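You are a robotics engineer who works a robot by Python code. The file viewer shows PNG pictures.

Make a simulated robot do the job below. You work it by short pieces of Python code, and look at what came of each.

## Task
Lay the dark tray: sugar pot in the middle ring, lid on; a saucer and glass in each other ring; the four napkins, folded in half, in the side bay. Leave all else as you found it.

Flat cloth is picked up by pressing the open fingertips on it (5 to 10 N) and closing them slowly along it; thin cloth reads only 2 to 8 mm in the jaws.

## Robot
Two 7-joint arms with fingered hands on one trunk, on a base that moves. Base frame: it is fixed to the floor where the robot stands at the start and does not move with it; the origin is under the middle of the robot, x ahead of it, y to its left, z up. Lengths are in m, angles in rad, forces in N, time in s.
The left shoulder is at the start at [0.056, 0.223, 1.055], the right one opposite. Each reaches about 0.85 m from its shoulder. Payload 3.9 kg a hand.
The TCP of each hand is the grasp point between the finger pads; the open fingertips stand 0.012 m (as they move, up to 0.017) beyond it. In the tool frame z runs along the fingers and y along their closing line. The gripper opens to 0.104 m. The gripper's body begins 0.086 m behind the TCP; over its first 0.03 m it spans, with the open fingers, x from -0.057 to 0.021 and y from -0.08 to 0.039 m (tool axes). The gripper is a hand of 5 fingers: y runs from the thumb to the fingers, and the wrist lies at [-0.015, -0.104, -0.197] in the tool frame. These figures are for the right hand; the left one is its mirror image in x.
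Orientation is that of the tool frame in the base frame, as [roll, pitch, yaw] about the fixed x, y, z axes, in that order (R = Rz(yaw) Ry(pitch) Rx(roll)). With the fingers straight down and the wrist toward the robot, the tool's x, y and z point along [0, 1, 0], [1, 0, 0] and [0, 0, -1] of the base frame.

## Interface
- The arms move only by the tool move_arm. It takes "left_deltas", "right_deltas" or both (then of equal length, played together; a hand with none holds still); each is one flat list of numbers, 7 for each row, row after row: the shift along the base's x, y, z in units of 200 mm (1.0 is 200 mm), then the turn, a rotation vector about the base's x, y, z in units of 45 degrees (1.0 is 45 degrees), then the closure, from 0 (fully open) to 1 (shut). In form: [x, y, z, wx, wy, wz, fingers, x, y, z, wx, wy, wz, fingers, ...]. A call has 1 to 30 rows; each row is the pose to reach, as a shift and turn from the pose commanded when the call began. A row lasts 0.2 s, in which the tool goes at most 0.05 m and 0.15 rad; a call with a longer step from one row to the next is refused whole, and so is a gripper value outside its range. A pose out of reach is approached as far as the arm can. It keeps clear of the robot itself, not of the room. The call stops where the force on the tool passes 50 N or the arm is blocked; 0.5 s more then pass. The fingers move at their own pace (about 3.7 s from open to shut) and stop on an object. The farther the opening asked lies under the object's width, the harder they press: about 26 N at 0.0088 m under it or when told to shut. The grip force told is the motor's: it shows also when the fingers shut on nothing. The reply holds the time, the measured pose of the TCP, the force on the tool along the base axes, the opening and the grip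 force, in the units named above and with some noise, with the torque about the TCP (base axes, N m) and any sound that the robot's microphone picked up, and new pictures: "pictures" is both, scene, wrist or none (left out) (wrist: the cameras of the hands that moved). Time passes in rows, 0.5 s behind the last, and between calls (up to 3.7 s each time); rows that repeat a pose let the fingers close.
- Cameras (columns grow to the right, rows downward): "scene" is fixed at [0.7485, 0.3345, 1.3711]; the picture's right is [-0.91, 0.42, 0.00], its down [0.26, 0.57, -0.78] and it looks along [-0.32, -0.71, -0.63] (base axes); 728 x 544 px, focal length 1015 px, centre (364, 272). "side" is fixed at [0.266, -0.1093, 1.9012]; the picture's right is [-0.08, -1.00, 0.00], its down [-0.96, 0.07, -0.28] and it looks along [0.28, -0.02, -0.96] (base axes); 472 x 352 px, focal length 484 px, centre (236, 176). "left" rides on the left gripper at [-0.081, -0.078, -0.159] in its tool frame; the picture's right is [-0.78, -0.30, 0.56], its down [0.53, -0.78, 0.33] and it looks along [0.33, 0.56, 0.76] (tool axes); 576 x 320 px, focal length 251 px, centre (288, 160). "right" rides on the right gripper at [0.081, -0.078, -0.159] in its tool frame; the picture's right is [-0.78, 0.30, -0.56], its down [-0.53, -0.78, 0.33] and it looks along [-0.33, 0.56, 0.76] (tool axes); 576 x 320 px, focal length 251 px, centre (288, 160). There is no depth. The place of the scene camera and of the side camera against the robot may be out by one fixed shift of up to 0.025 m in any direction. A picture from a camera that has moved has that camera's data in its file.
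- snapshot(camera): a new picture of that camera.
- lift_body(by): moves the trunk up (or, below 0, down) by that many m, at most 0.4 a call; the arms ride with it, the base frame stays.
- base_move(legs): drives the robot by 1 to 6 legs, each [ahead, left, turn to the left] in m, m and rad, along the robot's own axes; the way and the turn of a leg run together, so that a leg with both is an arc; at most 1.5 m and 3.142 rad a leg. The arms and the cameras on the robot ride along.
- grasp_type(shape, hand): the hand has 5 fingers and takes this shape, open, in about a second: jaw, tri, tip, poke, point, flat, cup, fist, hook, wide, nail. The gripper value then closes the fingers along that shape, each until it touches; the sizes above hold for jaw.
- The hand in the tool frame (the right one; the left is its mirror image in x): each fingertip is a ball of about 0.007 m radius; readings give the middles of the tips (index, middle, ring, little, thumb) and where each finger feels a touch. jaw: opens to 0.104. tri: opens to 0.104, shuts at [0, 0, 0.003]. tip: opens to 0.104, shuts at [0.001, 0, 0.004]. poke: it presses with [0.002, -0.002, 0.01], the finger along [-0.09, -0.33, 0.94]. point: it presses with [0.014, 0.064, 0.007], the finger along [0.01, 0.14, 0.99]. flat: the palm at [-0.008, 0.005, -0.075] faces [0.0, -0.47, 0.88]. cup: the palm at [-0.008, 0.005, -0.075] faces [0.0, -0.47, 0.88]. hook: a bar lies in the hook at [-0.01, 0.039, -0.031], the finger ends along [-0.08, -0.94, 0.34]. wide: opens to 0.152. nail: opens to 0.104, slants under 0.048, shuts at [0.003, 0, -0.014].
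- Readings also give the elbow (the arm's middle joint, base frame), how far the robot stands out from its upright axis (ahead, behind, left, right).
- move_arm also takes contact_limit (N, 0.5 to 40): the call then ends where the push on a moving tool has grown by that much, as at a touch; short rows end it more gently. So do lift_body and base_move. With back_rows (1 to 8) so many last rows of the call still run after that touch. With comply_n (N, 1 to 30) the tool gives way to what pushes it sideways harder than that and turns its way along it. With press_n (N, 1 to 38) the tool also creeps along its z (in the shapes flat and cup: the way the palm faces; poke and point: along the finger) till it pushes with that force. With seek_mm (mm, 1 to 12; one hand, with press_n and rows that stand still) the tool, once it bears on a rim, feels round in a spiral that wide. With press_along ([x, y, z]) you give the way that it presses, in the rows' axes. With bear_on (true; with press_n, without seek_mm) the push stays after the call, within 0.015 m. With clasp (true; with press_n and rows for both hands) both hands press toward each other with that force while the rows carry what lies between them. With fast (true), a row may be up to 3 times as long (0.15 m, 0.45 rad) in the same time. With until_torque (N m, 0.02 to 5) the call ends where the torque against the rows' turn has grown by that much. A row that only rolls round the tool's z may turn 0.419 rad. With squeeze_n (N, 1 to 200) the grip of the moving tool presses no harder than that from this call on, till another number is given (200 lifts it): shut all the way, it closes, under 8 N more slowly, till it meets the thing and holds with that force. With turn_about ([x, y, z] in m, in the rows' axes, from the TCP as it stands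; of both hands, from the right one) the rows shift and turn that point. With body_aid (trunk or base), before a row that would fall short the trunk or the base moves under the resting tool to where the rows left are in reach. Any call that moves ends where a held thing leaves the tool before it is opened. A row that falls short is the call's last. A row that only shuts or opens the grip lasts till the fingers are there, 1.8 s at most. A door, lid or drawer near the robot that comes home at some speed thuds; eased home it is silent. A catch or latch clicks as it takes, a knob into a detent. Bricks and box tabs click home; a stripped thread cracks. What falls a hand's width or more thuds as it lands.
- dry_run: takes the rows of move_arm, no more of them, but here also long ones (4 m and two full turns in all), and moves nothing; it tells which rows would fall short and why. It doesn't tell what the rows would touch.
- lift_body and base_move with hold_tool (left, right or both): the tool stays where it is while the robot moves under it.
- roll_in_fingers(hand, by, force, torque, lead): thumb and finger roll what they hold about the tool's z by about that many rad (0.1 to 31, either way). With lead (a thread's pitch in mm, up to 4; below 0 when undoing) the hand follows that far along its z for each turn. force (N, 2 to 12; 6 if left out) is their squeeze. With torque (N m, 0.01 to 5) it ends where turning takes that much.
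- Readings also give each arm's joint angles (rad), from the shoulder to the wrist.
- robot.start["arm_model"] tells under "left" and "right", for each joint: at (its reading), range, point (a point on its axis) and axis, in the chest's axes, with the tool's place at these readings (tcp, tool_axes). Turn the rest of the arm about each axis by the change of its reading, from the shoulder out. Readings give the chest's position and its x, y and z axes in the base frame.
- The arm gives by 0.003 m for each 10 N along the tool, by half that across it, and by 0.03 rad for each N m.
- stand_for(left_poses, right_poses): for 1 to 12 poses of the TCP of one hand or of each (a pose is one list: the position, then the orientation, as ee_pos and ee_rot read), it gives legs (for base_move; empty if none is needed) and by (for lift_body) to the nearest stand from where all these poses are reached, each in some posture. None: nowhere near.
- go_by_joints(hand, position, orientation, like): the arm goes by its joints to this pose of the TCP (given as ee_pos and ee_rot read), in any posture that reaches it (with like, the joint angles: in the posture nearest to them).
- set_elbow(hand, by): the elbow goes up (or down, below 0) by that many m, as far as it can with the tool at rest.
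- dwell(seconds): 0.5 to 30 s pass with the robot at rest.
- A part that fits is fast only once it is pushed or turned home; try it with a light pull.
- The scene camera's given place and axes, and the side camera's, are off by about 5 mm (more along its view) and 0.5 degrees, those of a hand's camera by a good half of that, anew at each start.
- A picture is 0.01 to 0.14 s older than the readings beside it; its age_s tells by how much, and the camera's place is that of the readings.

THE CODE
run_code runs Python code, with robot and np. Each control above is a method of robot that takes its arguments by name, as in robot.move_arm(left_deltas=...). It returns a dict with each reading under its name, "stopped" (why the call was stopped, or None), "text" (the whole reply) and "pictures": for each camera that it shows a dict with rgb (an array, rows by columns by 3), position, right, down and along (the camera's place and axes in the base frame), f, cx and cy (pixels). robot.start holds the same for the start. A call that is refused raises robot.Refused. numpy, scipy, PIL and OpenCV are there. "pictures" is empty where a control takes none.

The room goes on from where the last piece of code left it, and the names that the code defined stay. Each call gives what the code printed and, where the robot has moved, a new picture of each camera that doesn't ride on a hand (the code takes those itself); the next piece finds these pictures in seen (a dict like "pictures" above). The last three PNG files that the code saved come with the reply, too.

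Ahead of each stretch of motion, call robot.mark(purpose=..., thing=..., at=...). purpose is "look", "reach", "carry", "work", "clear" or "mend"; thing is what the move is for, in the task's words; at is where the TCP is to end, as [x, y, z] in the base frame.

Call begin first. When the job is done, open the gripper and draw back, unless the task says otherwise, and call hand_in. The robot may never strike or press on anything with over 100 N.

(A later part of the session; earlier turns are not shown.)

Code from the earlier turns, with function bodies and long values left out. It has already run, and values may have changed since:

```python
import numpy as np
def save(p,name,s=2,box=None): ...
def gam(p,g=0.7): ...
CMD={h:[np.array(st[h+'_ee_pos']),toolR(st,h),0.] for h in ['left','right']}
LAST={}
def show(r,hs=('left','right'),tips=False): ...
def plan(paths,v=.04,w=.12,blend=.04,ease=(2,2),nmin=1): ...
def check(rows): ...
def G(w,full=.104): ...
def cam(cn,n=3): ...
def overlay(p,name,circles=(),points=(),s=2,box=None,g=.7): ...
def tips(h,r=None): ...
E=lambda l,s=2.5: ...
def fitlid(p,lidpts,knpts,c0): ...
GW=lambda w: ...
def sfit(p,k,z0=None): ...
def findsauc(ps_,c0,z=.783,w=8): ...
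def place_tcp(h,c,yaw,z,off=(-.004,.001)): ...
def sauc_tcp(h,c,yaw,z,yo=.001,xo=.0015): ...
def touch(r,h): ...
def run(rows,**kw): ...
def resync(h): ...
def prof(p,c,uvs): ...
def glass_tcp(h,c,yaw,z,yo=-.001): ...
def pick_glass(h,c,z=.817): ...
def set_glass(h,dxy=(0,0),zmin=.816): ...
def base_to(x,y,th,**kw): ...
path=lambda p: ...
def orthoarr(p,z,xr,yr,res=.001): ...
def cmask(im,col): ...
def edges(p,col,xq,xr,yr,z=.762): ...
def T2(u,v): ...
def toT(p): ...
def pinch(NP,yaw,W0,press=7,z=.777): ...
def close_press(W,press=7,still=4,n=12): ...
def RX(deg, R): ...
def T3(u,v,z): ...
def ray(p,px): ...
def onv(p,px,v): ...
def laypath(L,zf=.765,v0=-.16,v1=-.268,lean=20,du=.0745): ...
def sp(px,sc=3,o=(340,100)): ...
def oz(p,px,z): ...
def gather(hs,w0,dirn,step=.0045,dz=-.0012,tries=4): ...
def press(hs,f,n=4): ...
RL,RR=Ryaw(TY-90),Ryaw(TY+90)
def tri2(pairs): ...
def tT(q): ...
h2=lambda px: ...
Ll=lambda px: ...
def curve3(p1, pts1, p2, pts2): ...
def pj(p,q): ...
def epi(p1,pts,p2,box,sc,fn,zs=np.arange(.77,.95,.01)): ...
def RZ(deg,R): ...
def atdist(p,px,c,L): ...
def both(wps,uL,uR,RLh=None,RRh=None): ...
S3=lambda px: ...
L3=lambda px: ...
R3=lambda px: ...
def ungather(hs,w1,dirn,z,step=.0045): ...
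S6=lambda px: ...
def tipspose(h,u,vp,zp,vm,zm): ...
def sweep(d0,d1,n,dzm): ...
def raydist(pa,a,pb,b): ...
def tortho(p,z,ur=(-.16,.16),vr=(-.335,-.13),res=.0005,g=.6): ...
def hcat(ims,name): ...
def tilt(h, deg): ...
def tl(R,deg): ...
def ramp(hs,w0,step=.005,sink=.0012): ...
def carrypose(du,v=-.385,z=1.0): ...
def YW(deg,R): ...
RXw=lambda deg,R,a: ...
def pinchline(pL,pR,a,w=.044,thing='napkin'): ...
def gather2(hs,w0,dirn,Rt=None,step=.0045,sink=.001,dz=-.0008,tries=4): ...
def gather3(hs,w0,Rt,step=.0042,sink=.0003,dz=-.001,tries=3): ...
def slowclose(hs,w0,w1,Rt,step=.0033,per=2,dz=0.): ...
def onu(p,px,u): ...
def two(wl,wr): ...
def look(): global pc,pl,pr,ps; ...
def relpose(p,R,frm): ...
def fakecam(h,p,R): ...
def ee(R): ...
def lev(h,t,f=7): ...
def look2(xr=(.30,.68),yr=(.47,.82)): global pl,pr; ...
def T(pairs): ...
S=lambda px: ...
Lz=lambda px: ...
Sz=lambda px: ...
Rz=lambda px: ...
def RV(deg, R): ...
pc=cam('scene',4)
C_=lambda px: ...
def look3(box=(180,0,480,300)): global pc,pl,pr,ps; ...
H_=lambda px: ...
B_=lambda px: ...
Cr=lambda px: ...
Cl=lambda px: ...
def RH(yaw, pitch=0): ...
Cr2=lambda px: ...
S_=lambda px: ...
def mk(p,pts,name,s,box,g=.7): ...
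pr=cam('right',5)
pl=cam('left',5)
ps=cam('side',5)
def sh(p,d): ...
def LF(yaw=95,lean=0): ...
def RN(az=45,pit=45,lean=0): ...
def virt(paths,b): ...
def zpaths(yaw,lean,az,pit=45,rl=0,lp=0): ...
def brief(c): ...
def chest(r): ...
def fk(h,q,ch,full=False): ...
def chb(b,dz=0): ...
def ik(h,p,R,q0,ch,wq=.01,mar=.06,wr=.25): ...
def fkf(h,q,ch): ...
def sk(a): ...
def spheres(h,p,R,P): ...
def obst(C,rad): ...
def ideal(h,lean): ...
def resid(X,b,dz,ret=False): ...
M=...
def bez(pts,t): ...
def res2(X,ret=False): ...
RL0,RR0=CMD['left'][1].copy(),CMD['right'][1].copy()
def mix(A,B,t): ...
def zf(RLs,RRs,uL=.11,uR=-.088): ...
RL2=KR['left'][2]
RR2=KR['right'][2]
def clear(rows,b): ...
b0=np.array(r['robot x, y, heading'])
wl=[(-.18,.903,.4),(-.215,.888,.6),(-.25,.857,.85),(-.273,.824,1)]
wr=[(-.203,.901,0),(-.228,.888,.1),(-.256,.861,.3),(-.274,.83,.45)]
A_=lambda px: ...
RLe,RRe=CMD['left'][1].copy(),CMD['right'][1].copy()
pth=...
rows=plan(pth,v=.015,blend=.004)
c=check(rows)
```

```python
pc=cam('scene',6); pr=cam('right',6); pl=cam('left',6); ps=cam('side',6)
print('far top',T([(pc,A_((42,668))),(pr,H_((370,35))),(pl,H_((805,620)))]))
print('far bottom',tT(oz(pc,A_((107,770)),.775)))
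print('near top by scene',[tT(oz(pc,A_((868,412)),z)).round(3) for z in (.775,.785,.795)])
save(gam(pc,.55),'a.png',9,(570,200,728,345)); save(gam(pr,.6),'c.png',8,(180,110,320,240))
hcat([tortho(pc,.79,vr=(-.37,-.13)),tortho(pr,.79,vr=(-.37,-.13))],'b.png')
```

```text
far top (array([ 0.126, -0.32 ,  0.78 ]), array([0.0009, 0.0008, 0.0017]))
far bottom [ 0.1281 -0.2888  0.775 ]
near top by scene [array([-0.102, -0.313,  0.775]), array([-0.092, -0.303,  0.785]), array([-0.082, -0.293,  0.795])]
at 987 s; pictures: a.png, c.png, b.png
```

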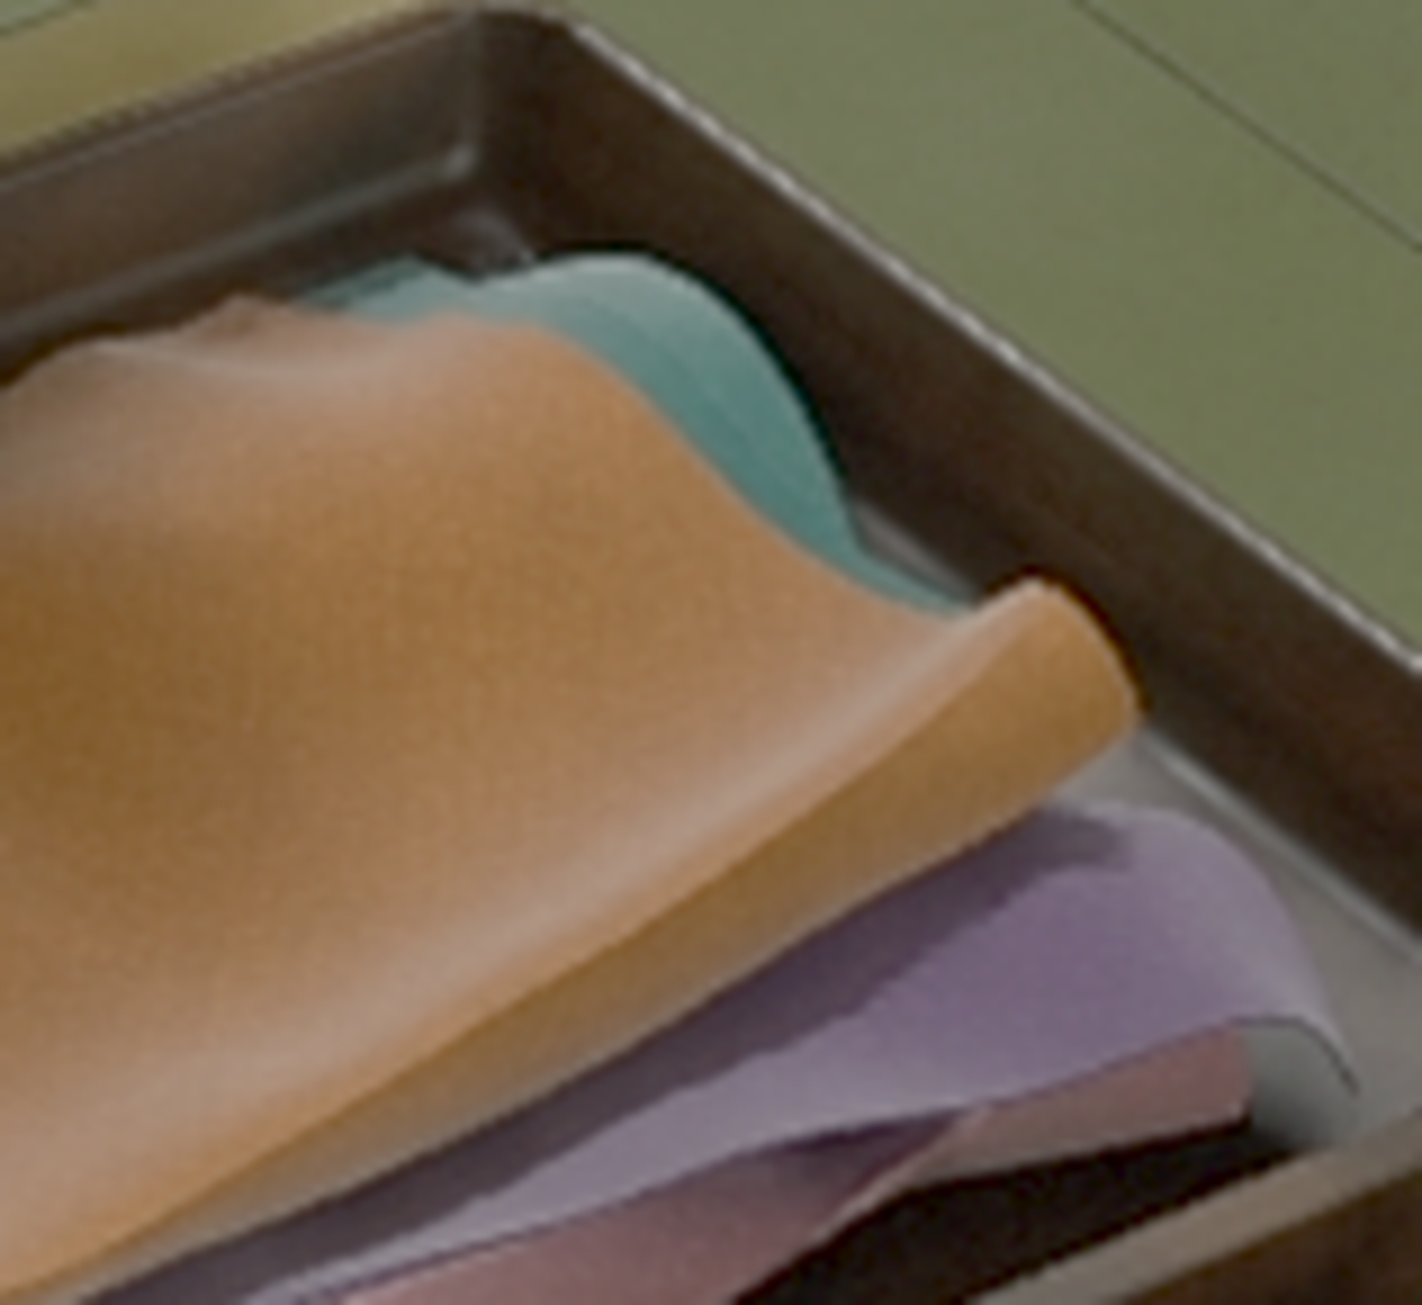

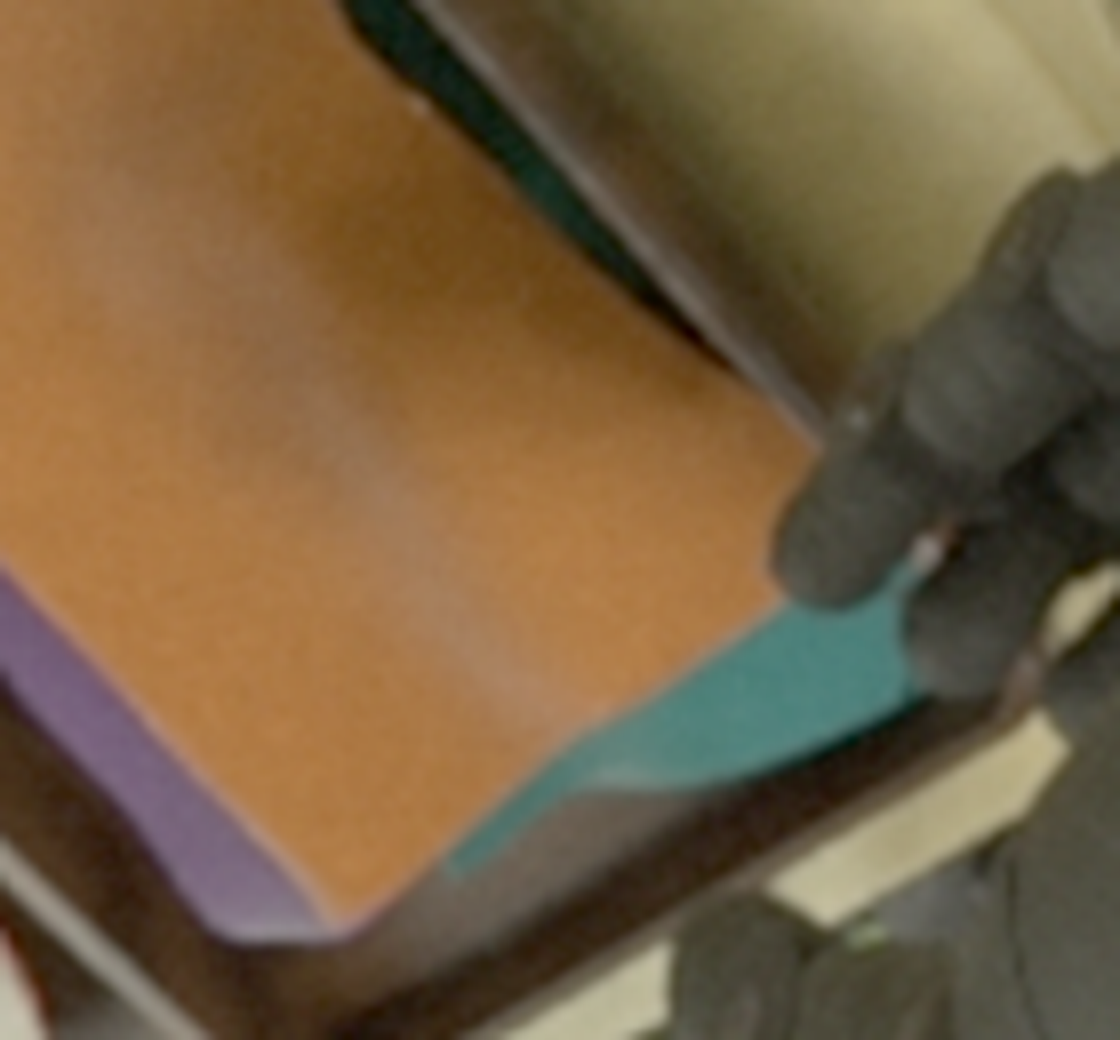

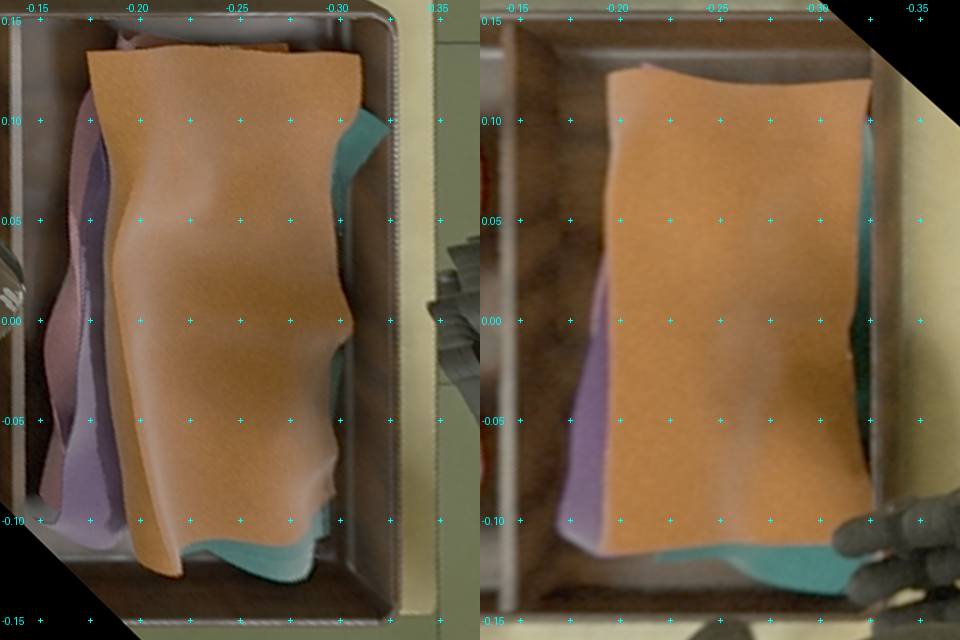

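```python
RS=YW(90,RL); g=G(.09)
RRest=RH(-30,35)
pth={'left':[(T3(.07,-.28,.90),mix(RLe,RS,.45),G(.06)),(T3(.008,-.268,.82),RS,g)],
     'right':[(T3(-.10,-.44,.95),mix(RRe,RRest,.5),G(.06)),(T3(-.09,-.50,.97),RRest,G(.09))]}
rows=plan(pth,v=.035); c=check(rows); print(c); print(np.min(clear(rows,b0),axis=0))
if not any('short' in l for l in c[1]):
    robot.mark(purpose='reach',thing='orange napkin',at=T3(.008,-.268,.785).tolist())
    r=run(rows)
    r=run({'left':[(T3(.008,-.268,z),RS,g) for z in np.linspace(.815,.784,10)]},contact_limit=.9)
    show(r,tips=True); print(tT(r['left_ee_pos'])); look()
```

```text
(12, ['every row is in reach'])
[0.1   0.11  0.018 0.    0.256 0.087 0.   ]
t 993.3 stopped None
  left [0.3149, -0.2435, 0.7839] yaw 4.7 z [-0.001 -0.002 -1.   ] F [0.2, -0.6, 0.0] w 0.0912 gf 8.5 elbow [0.167, 0.066, 1.0]
   tips [[-0.0064, 0.0498, 0.0051], [0.0109, 0.0512, 0.0036], [0.0264, 0.0486, 0.0005], [0.0437, 0.0501, -0.0149], [0.0001, -0.0495, 0.0042]]
  right [0.2358, -0.4826, 0.9702] yaw -25.4 z [ 0.35   0.742 -0.572] F [0.6, 0.3, -0.6] w 0.0897 gf 0.0 elbow [-0.231, -0.624, 1.107]
   tips [[0.0054, 0.0521, 0.0039], [-0.0106, 0.0526, 0.0041], [-0.0281, 0.0521, 0.0009], [-0.0427, 0.052, -0.0164], [-0.0014, -0.0531, 0.0033]]
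  > left joints allow a turn about the tool's z of: [2.269, -0.524]
  > stops so far: 1, the hardest at 72 N
[ 0.0085 -0.2678  0.7839]
at 994 s; pictures: scene, side, a.png, b.png, c.png
```

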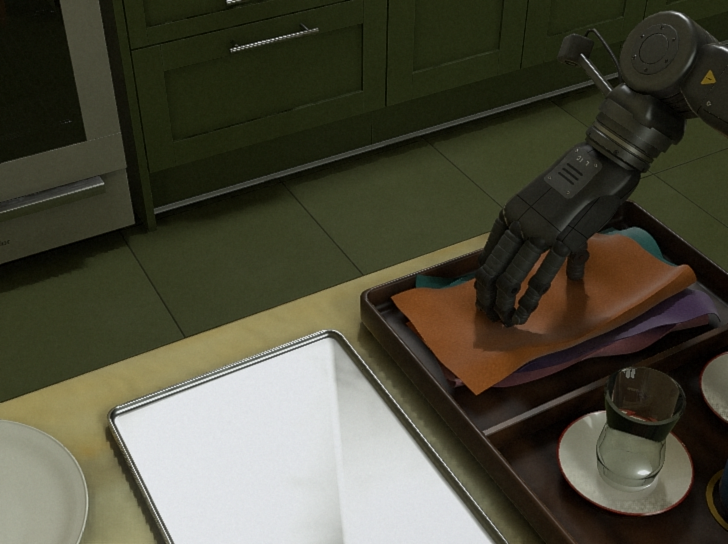

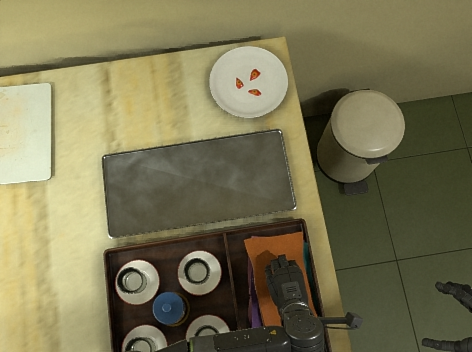

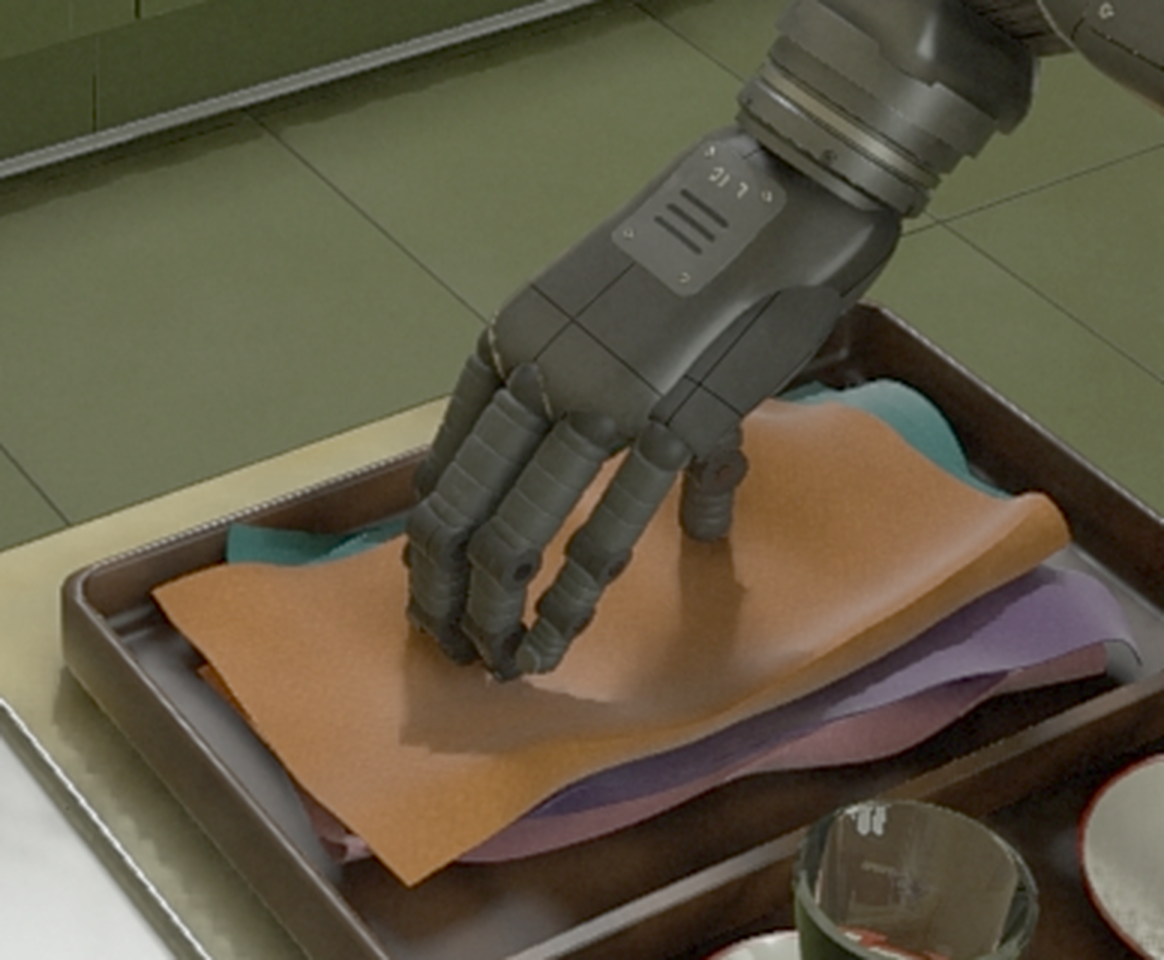

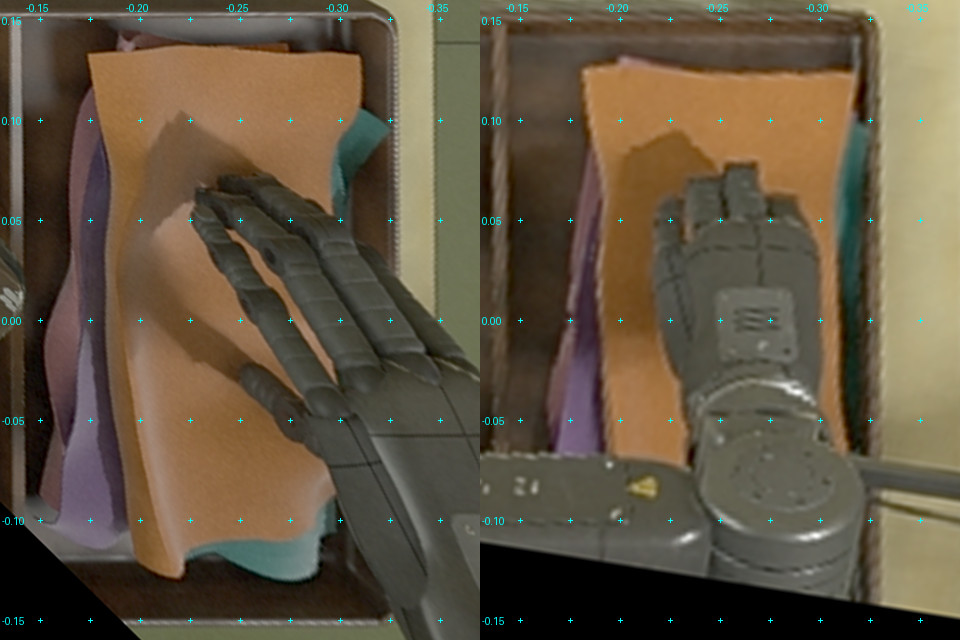

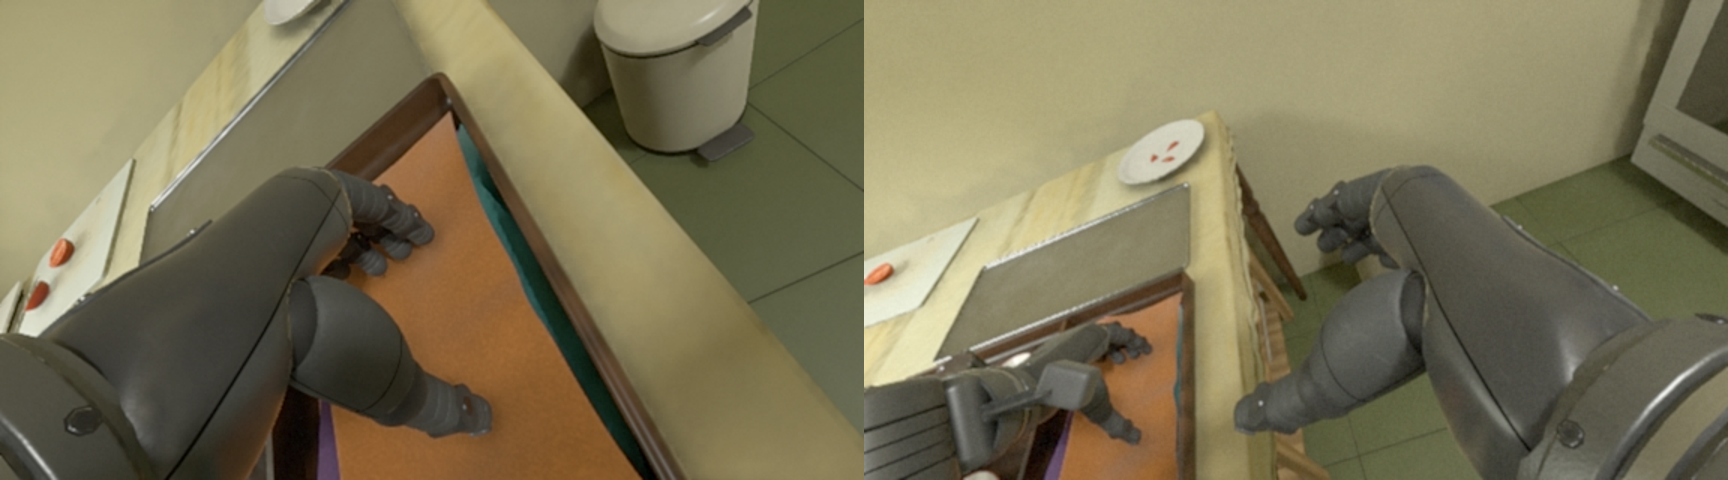

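```python
g=G(.096)
robot.mark(purpose='work',thing='orange napkin',at=T3(.006,-.248,.785).tolist())
rows={'left':[(T3(.008-.002*t,-.268+.02*t,.7845+.0005*t),RS,g) for t in (.05,.2,.4,.6,.8,.95,1)]}
r=run(rows,contact_limit=6); show(r,['left'],tips=True); print(tT(r['left_ee_pos'])); look()
```

```text
t 995.9 stopped None
  left [0.3111, -0.2236, 0.7851] yaw 4.7 z [ 0.001 -0.003 -1.   ] F [0.5, -0.6, -0.4] w 0.0961 gf 0.1 elbow [0.17, 0.087, 0.999]
   tips [[-0.0062, 0.0547, 0.0037], [0.0119, 0.0542, 0.0039], [0.0273, 0.0557, 0.0001], [0.0435, 0.0552, -0.0188], [0.0005, -0.0561, 0.0029]]
  > left joints allow a turn about the tool's z of: [2.443, -0.698]
  > stops so far: 1, the hardest at 72 N
[ 0.0063 -0.2477  0.7851]
at 996 s; pictures: scene, side, a.png, b.png, c.png
```

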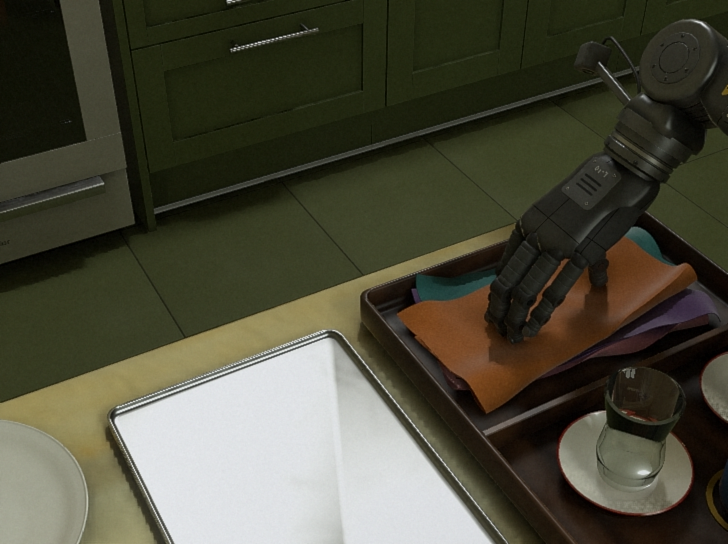

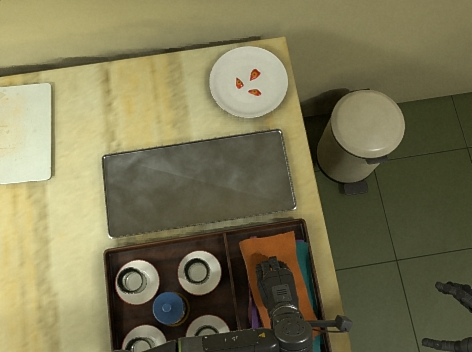

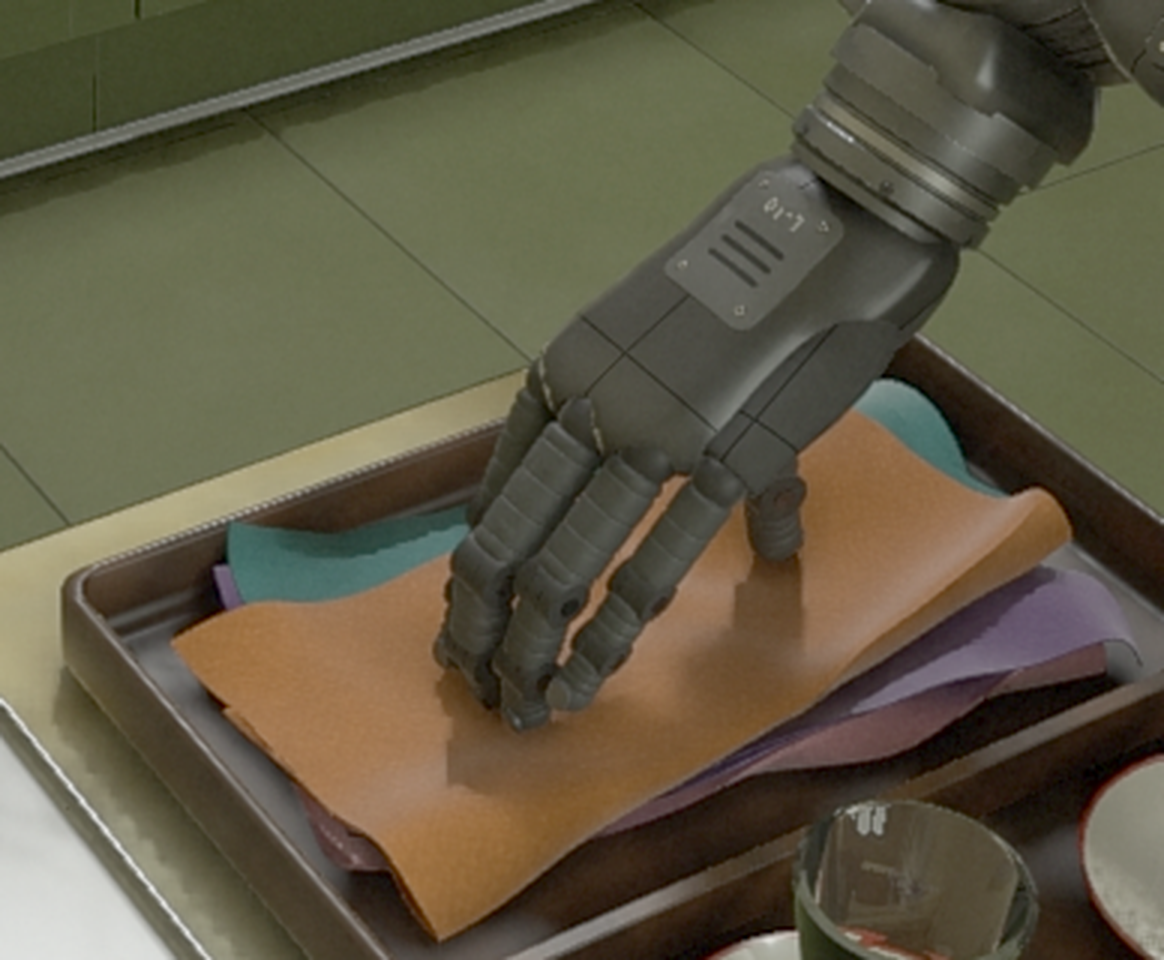

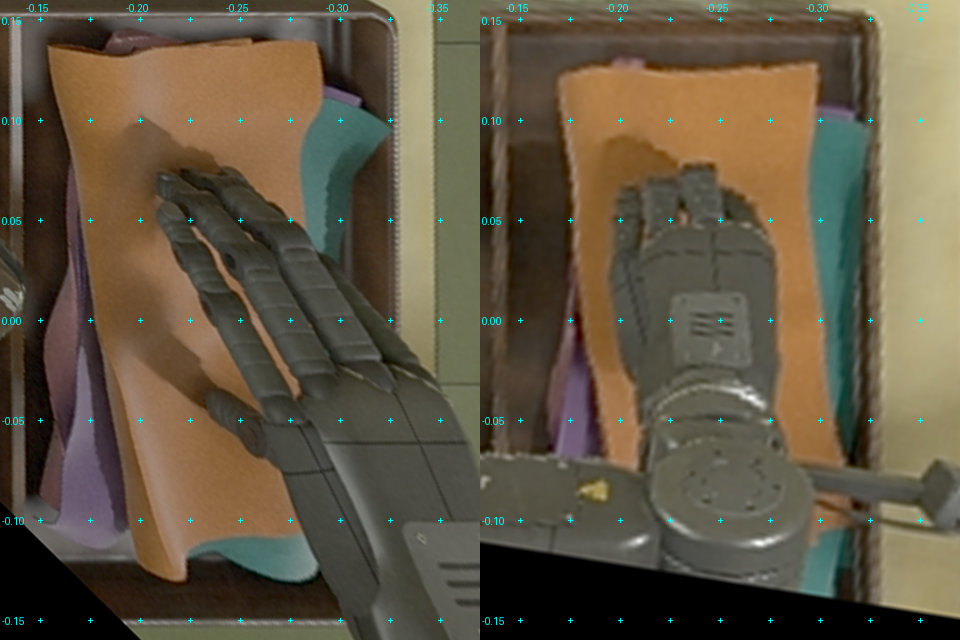

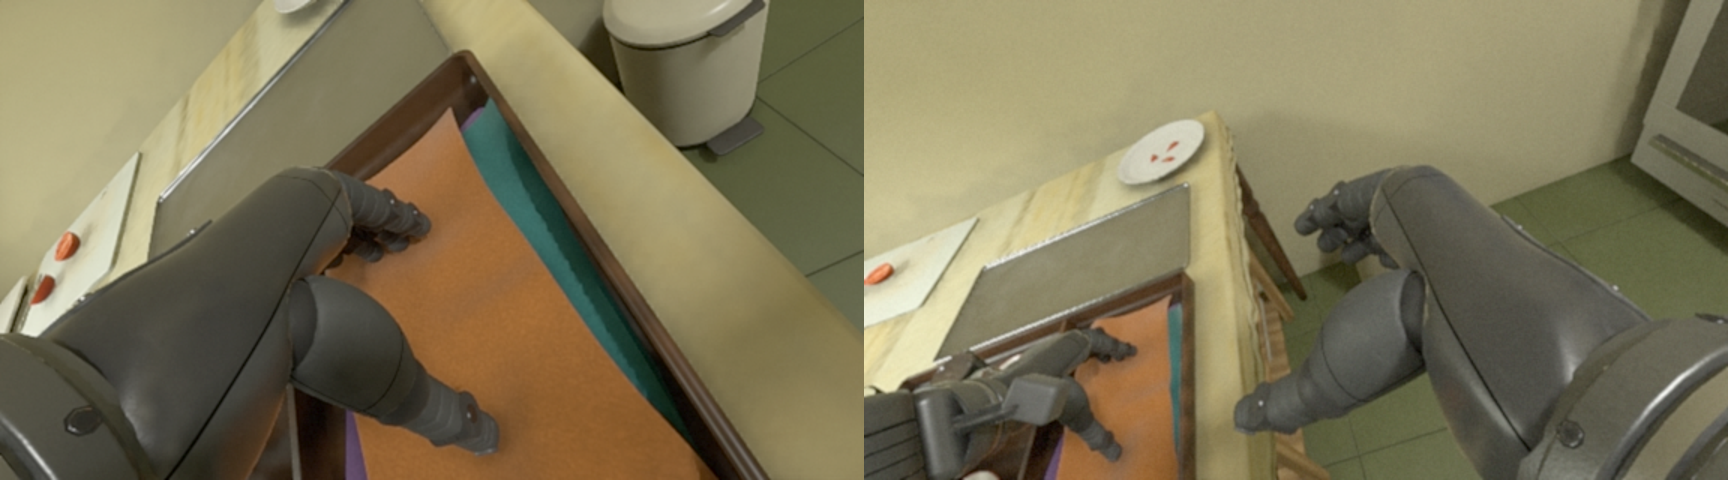

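```python
robot.mark(purpose='mend',thing='orange napkin',at=T3(.006,-.27,.785).tolist())
rows={'left':[(T3(.006-.001*t,-.248-.022*t,.785-.0005*t),RS,g) for t in (.05,.2,.4,.6,.8,.95,1)]}
r=run(rows,contact_limit=6); show(r,['left'],tips=True); print(tT(r['left_ee_pos'])); look()
save(gam(pc,.55),'a.png',8,(380,250,530,410))
```

```text
t 997.8 stopped None
  left [0.312, -0.2457, 0.785] yaw 4.7 z [-0.001 -0.002 -1.   ] F [-0.1, -0.4, -0.5] w 0.0961 gf 0.1 elbow [0.166, 0.064, 0.998]
   tips [[-0.0062, 0.0547, 0.0037], [0.0119, 0.0542, 0.0039], [0.0273, 0.0557, 0.0001], [0.0435, 0.0552, -0.0188], [0.0005, -0.0561, 0.0029]]
  > left joints allow a turn about the tool's z of: [2.269, -0.524]
  > stops so far: 1, the hardest at 72 N
[ 0.0054 -0.2698  0.785 ]
at 998 s; pictures: scene, side, b.png, c.png, a.png
```

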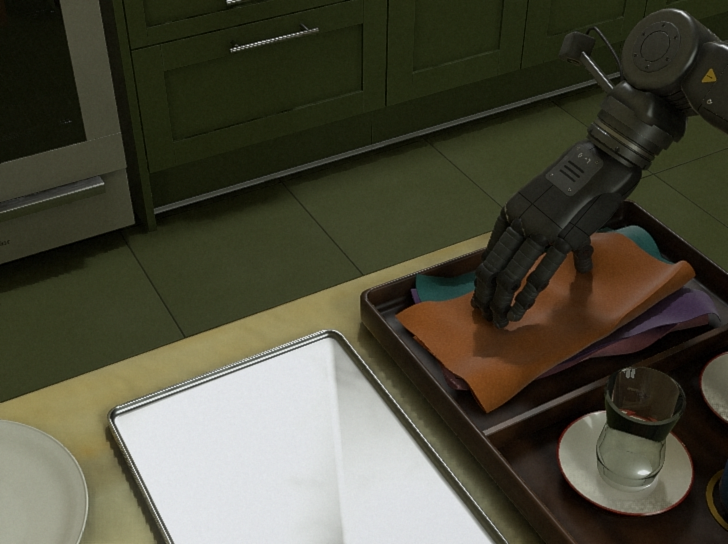

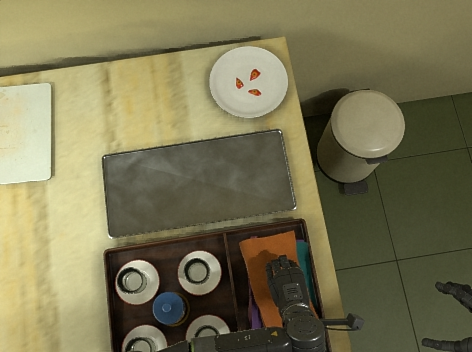

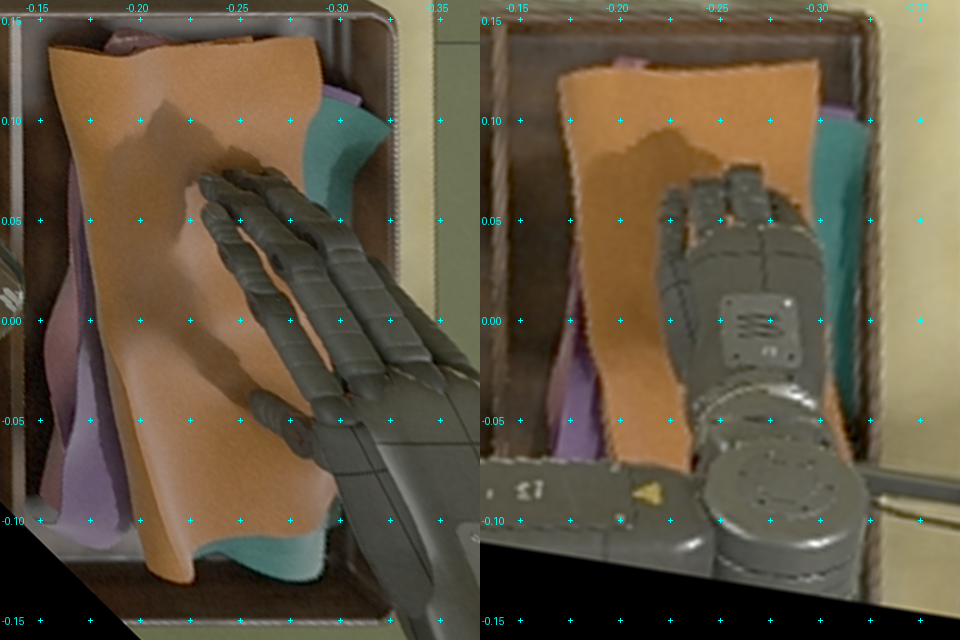

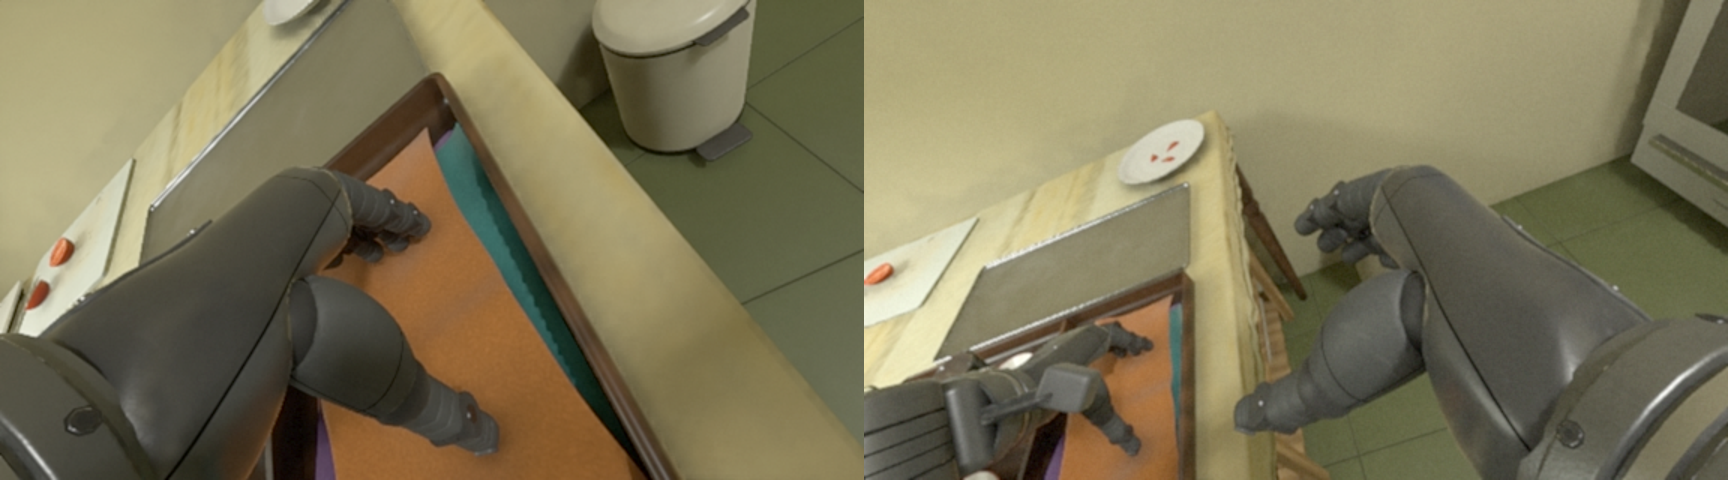

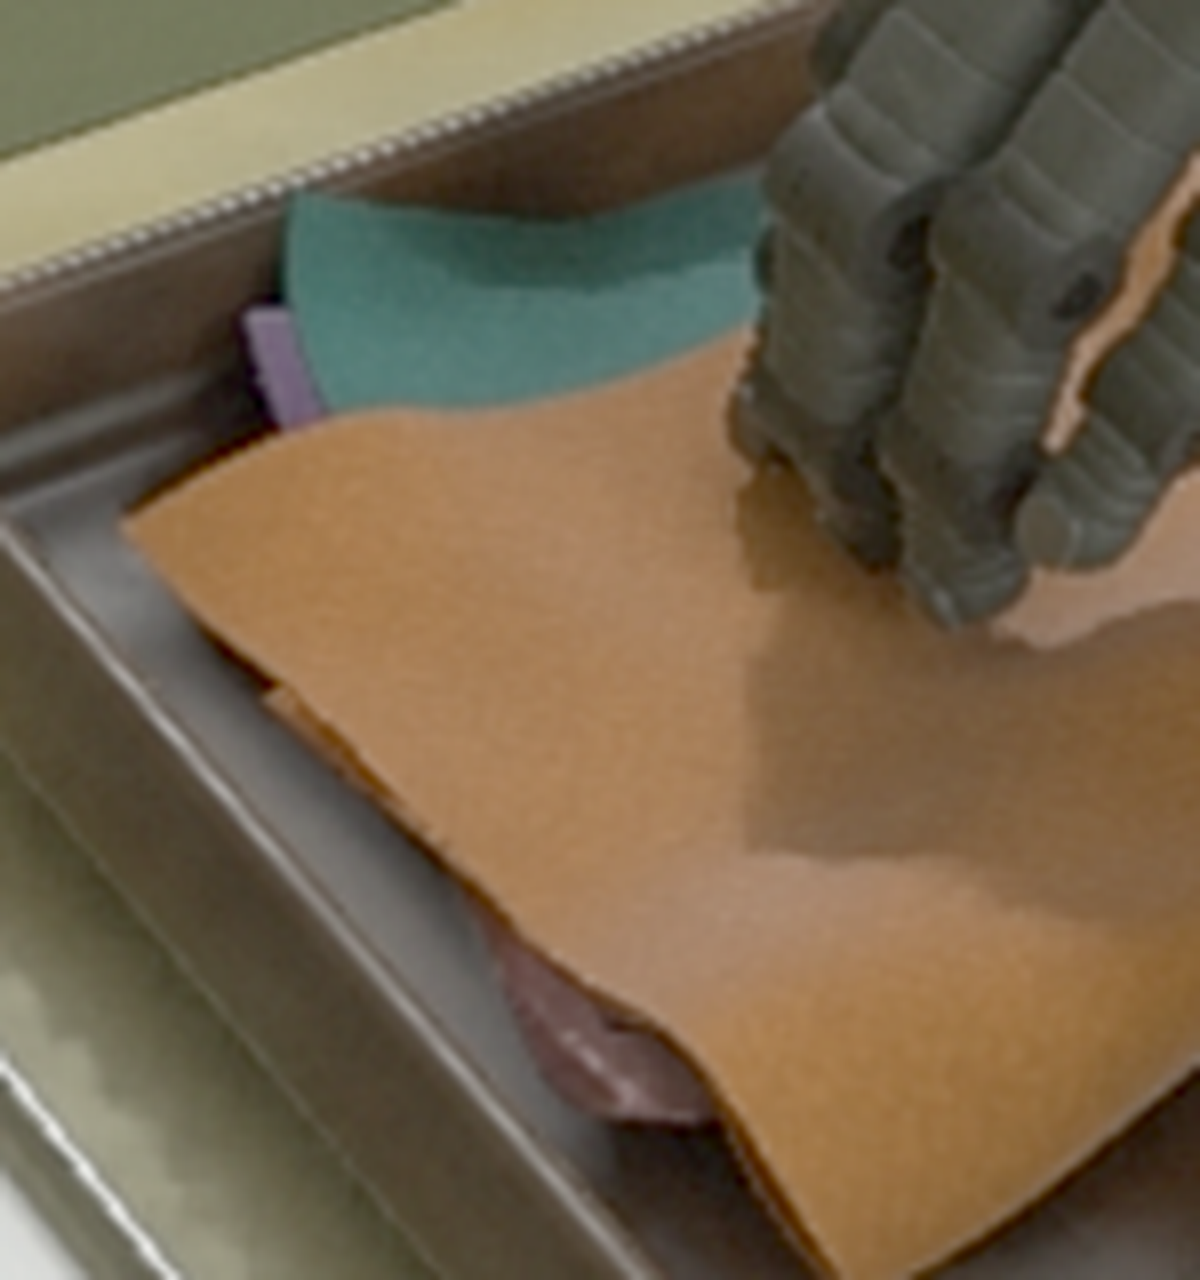

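```python
RI=tl(RX(25,RS),10); tipI=np.array([-.0062,.0547,.0037])
def at(u,v,z,R=None,tip=None):
    R=RI if R is None else R; tip=tipI if tip is None else tip
    return T3(u,v,z)-R@tip
print((M@RI).round(2),[(M@RI@(np.array(t)-tipI)).round(3) for t in LAST['r']['left_fingertips']])
pth={'left':[(CMD['left'][0]+[0,0,.025],RS,g),(at(.088,-.262,.812),RI,g),(at(.088,-.262,.795),RI,g)]}
rows=plan(pth,v=.025,blend=.015); c=check(rows); print(c)
robot.mark(purpose='mend',thing='orange napkin',at=at(.088,-.262,.778).tolist())
r=run(rows)
r=run({'left':[(at(.088,-.262,z),RI,g) for z in np.linspace(.792,.773,11)]},contact_limit=1.0)
show(r,['left'],tips=True); tp=np.array(r['left_ee_pos'])+RI@tipI; print(tT(tp)); look()
save(gam(pc,.55),'a.png',8,(380,250,530,410))
```

```text
[[ 0.    0.98 -0.17]
 [ 0.91  0.07  0.42]
 [ 0.42 -0.16 -0.89]] [array([0., 0., 0.]), array([-0.001,  0.016,  0.008]), array([0.002, 0.029, 0.017]), array([0.004, 0.036, 0.041]), array([-0.109, -0.002,  0.021])]
(8, ['left hand would fall short: row 6, 7, 8 (row 6: joint 2 at its end (1 is at the shoulder); short by 0.007 m and 0.14 rad; no clear posture reaches the last pose from here; it does with the base 0.0 m ahead and -0.1 to the left; it does with the tool turned by [-0.175, -0.192, -0.052] rad about the base axes; with body_aid the robot looks for a place from which the rows are in reach)'])
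Traceback (most recent call last):
  File "code333", line 10, in <module>
    r=run({'left':[(at(.088,-.262,z),RI,g) for z in np.linspace(.792,.773,11)]},contact_limit=1.0)
  File "code51", line 5, in run
    r=robot.move_arm(**deltas({h:l[a:b] for h,l in rows.items()}),**kw); LAST['r']=r
Refused: row 1 steps farther than a row can; nothing moved
at 999 s; pictures: scene, side
```

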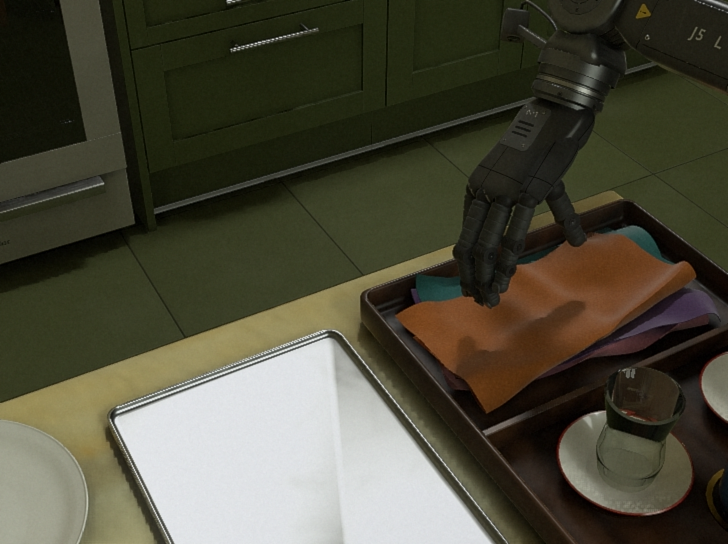

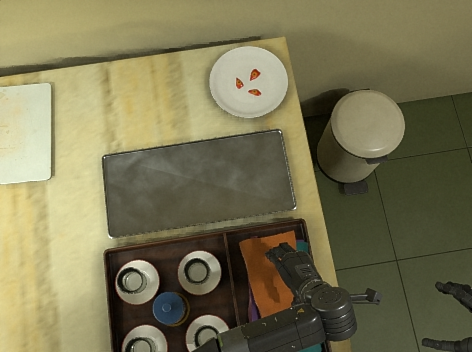

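```python
show(LAST['r'],['left'],tips=True); print(LAST['r']['left_joint angles']); resync('left')
look(); save(gam(pc,.55),'a.png',5,(380,200,728,420)); save(gam(pl,.55),'c.png',5,(230,20,500,320))
def RIf(yaw,roll,t=10): return YW(yaw,tl(RX(roll,RS),t))
for yaw,roll in ((-30,15),(-45,15),(-60,12),(-90,0)):
    R=RIf(yaw,roll)
    print(yaw,roll,[(M@R@(np.array(t)-tipI)).round(3).tolist() for t in LAST['r']['left_fingertips']][1:],brief(check(plan({'left':[(at(.088,-.262,.80,R),R,g),(at(.088,-.262,.777,R),R,g),(at(.088,-.23,.777,R),R,g),(at(.088,-.31,.777,R),R,g)]}))))
```

```text
t 999.4 stopped None
  left [0.3307, -0.2383, 0.82] yaw 6.7 z [-0.135  0.26  -0.956] F [-0.2, -0.5, -0.1] w 0.0961 gf 0.0 elbow [0.153, 0.002, 1.032]
   tips [[-0.0062, 0.0547, 0.0037], [0.0119, 0.0542, 0.0039], [0.0273, 0.0557, 0.0001], [0.0435, 0.0552, -0.0188], [0.0005, -0.0561, 0.0029]]
  > left hand out of reach, approached as far as the arm can: row 6 (row 6: joint 2 at its end (1 is at the shoulder); short by 0.007 m and 0.14 rad)
  > left joints allow a turn about the tool's z of: [1.745, 0.0]
  > stops so far: 1, the hardest at 72 N
[1.649, -0.398, -1.571, 0.99, 0.911, -1.695, 1.281]
-30 15 [[0.008, 0.015, 0.005], [0.017, 0.026, 0.012], [0.025, 0.034, 0.034], [-0.094, 0.056, 0.021]] (9, ['every row is in reach'])
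-45 15 [[0.012, 0.013, 0.005], [0.023, 0.021, 0.012], [0.033, 0.027, 0.034], [-0.076, 0.078, 0.021]] (12, ['every row is in reach'])
-60 12 [[0.015, 0.009, 0.004], [0.029, 0.015, 0.01], [0.04, 0.018, 0.032], [-0.052, 0.096, 0.021]] (14, ['every row is in reach'])
-90 0 [[0.018, 0.001, -0.0], [0.034, -0.002, 0.003], [0.05, -0.004, 0.022], [0.007, 0.109, 0.02]] (18, ['every row is in reach'])
at 999 s; pictures: scene, side, b.png, a.png, c.png
```

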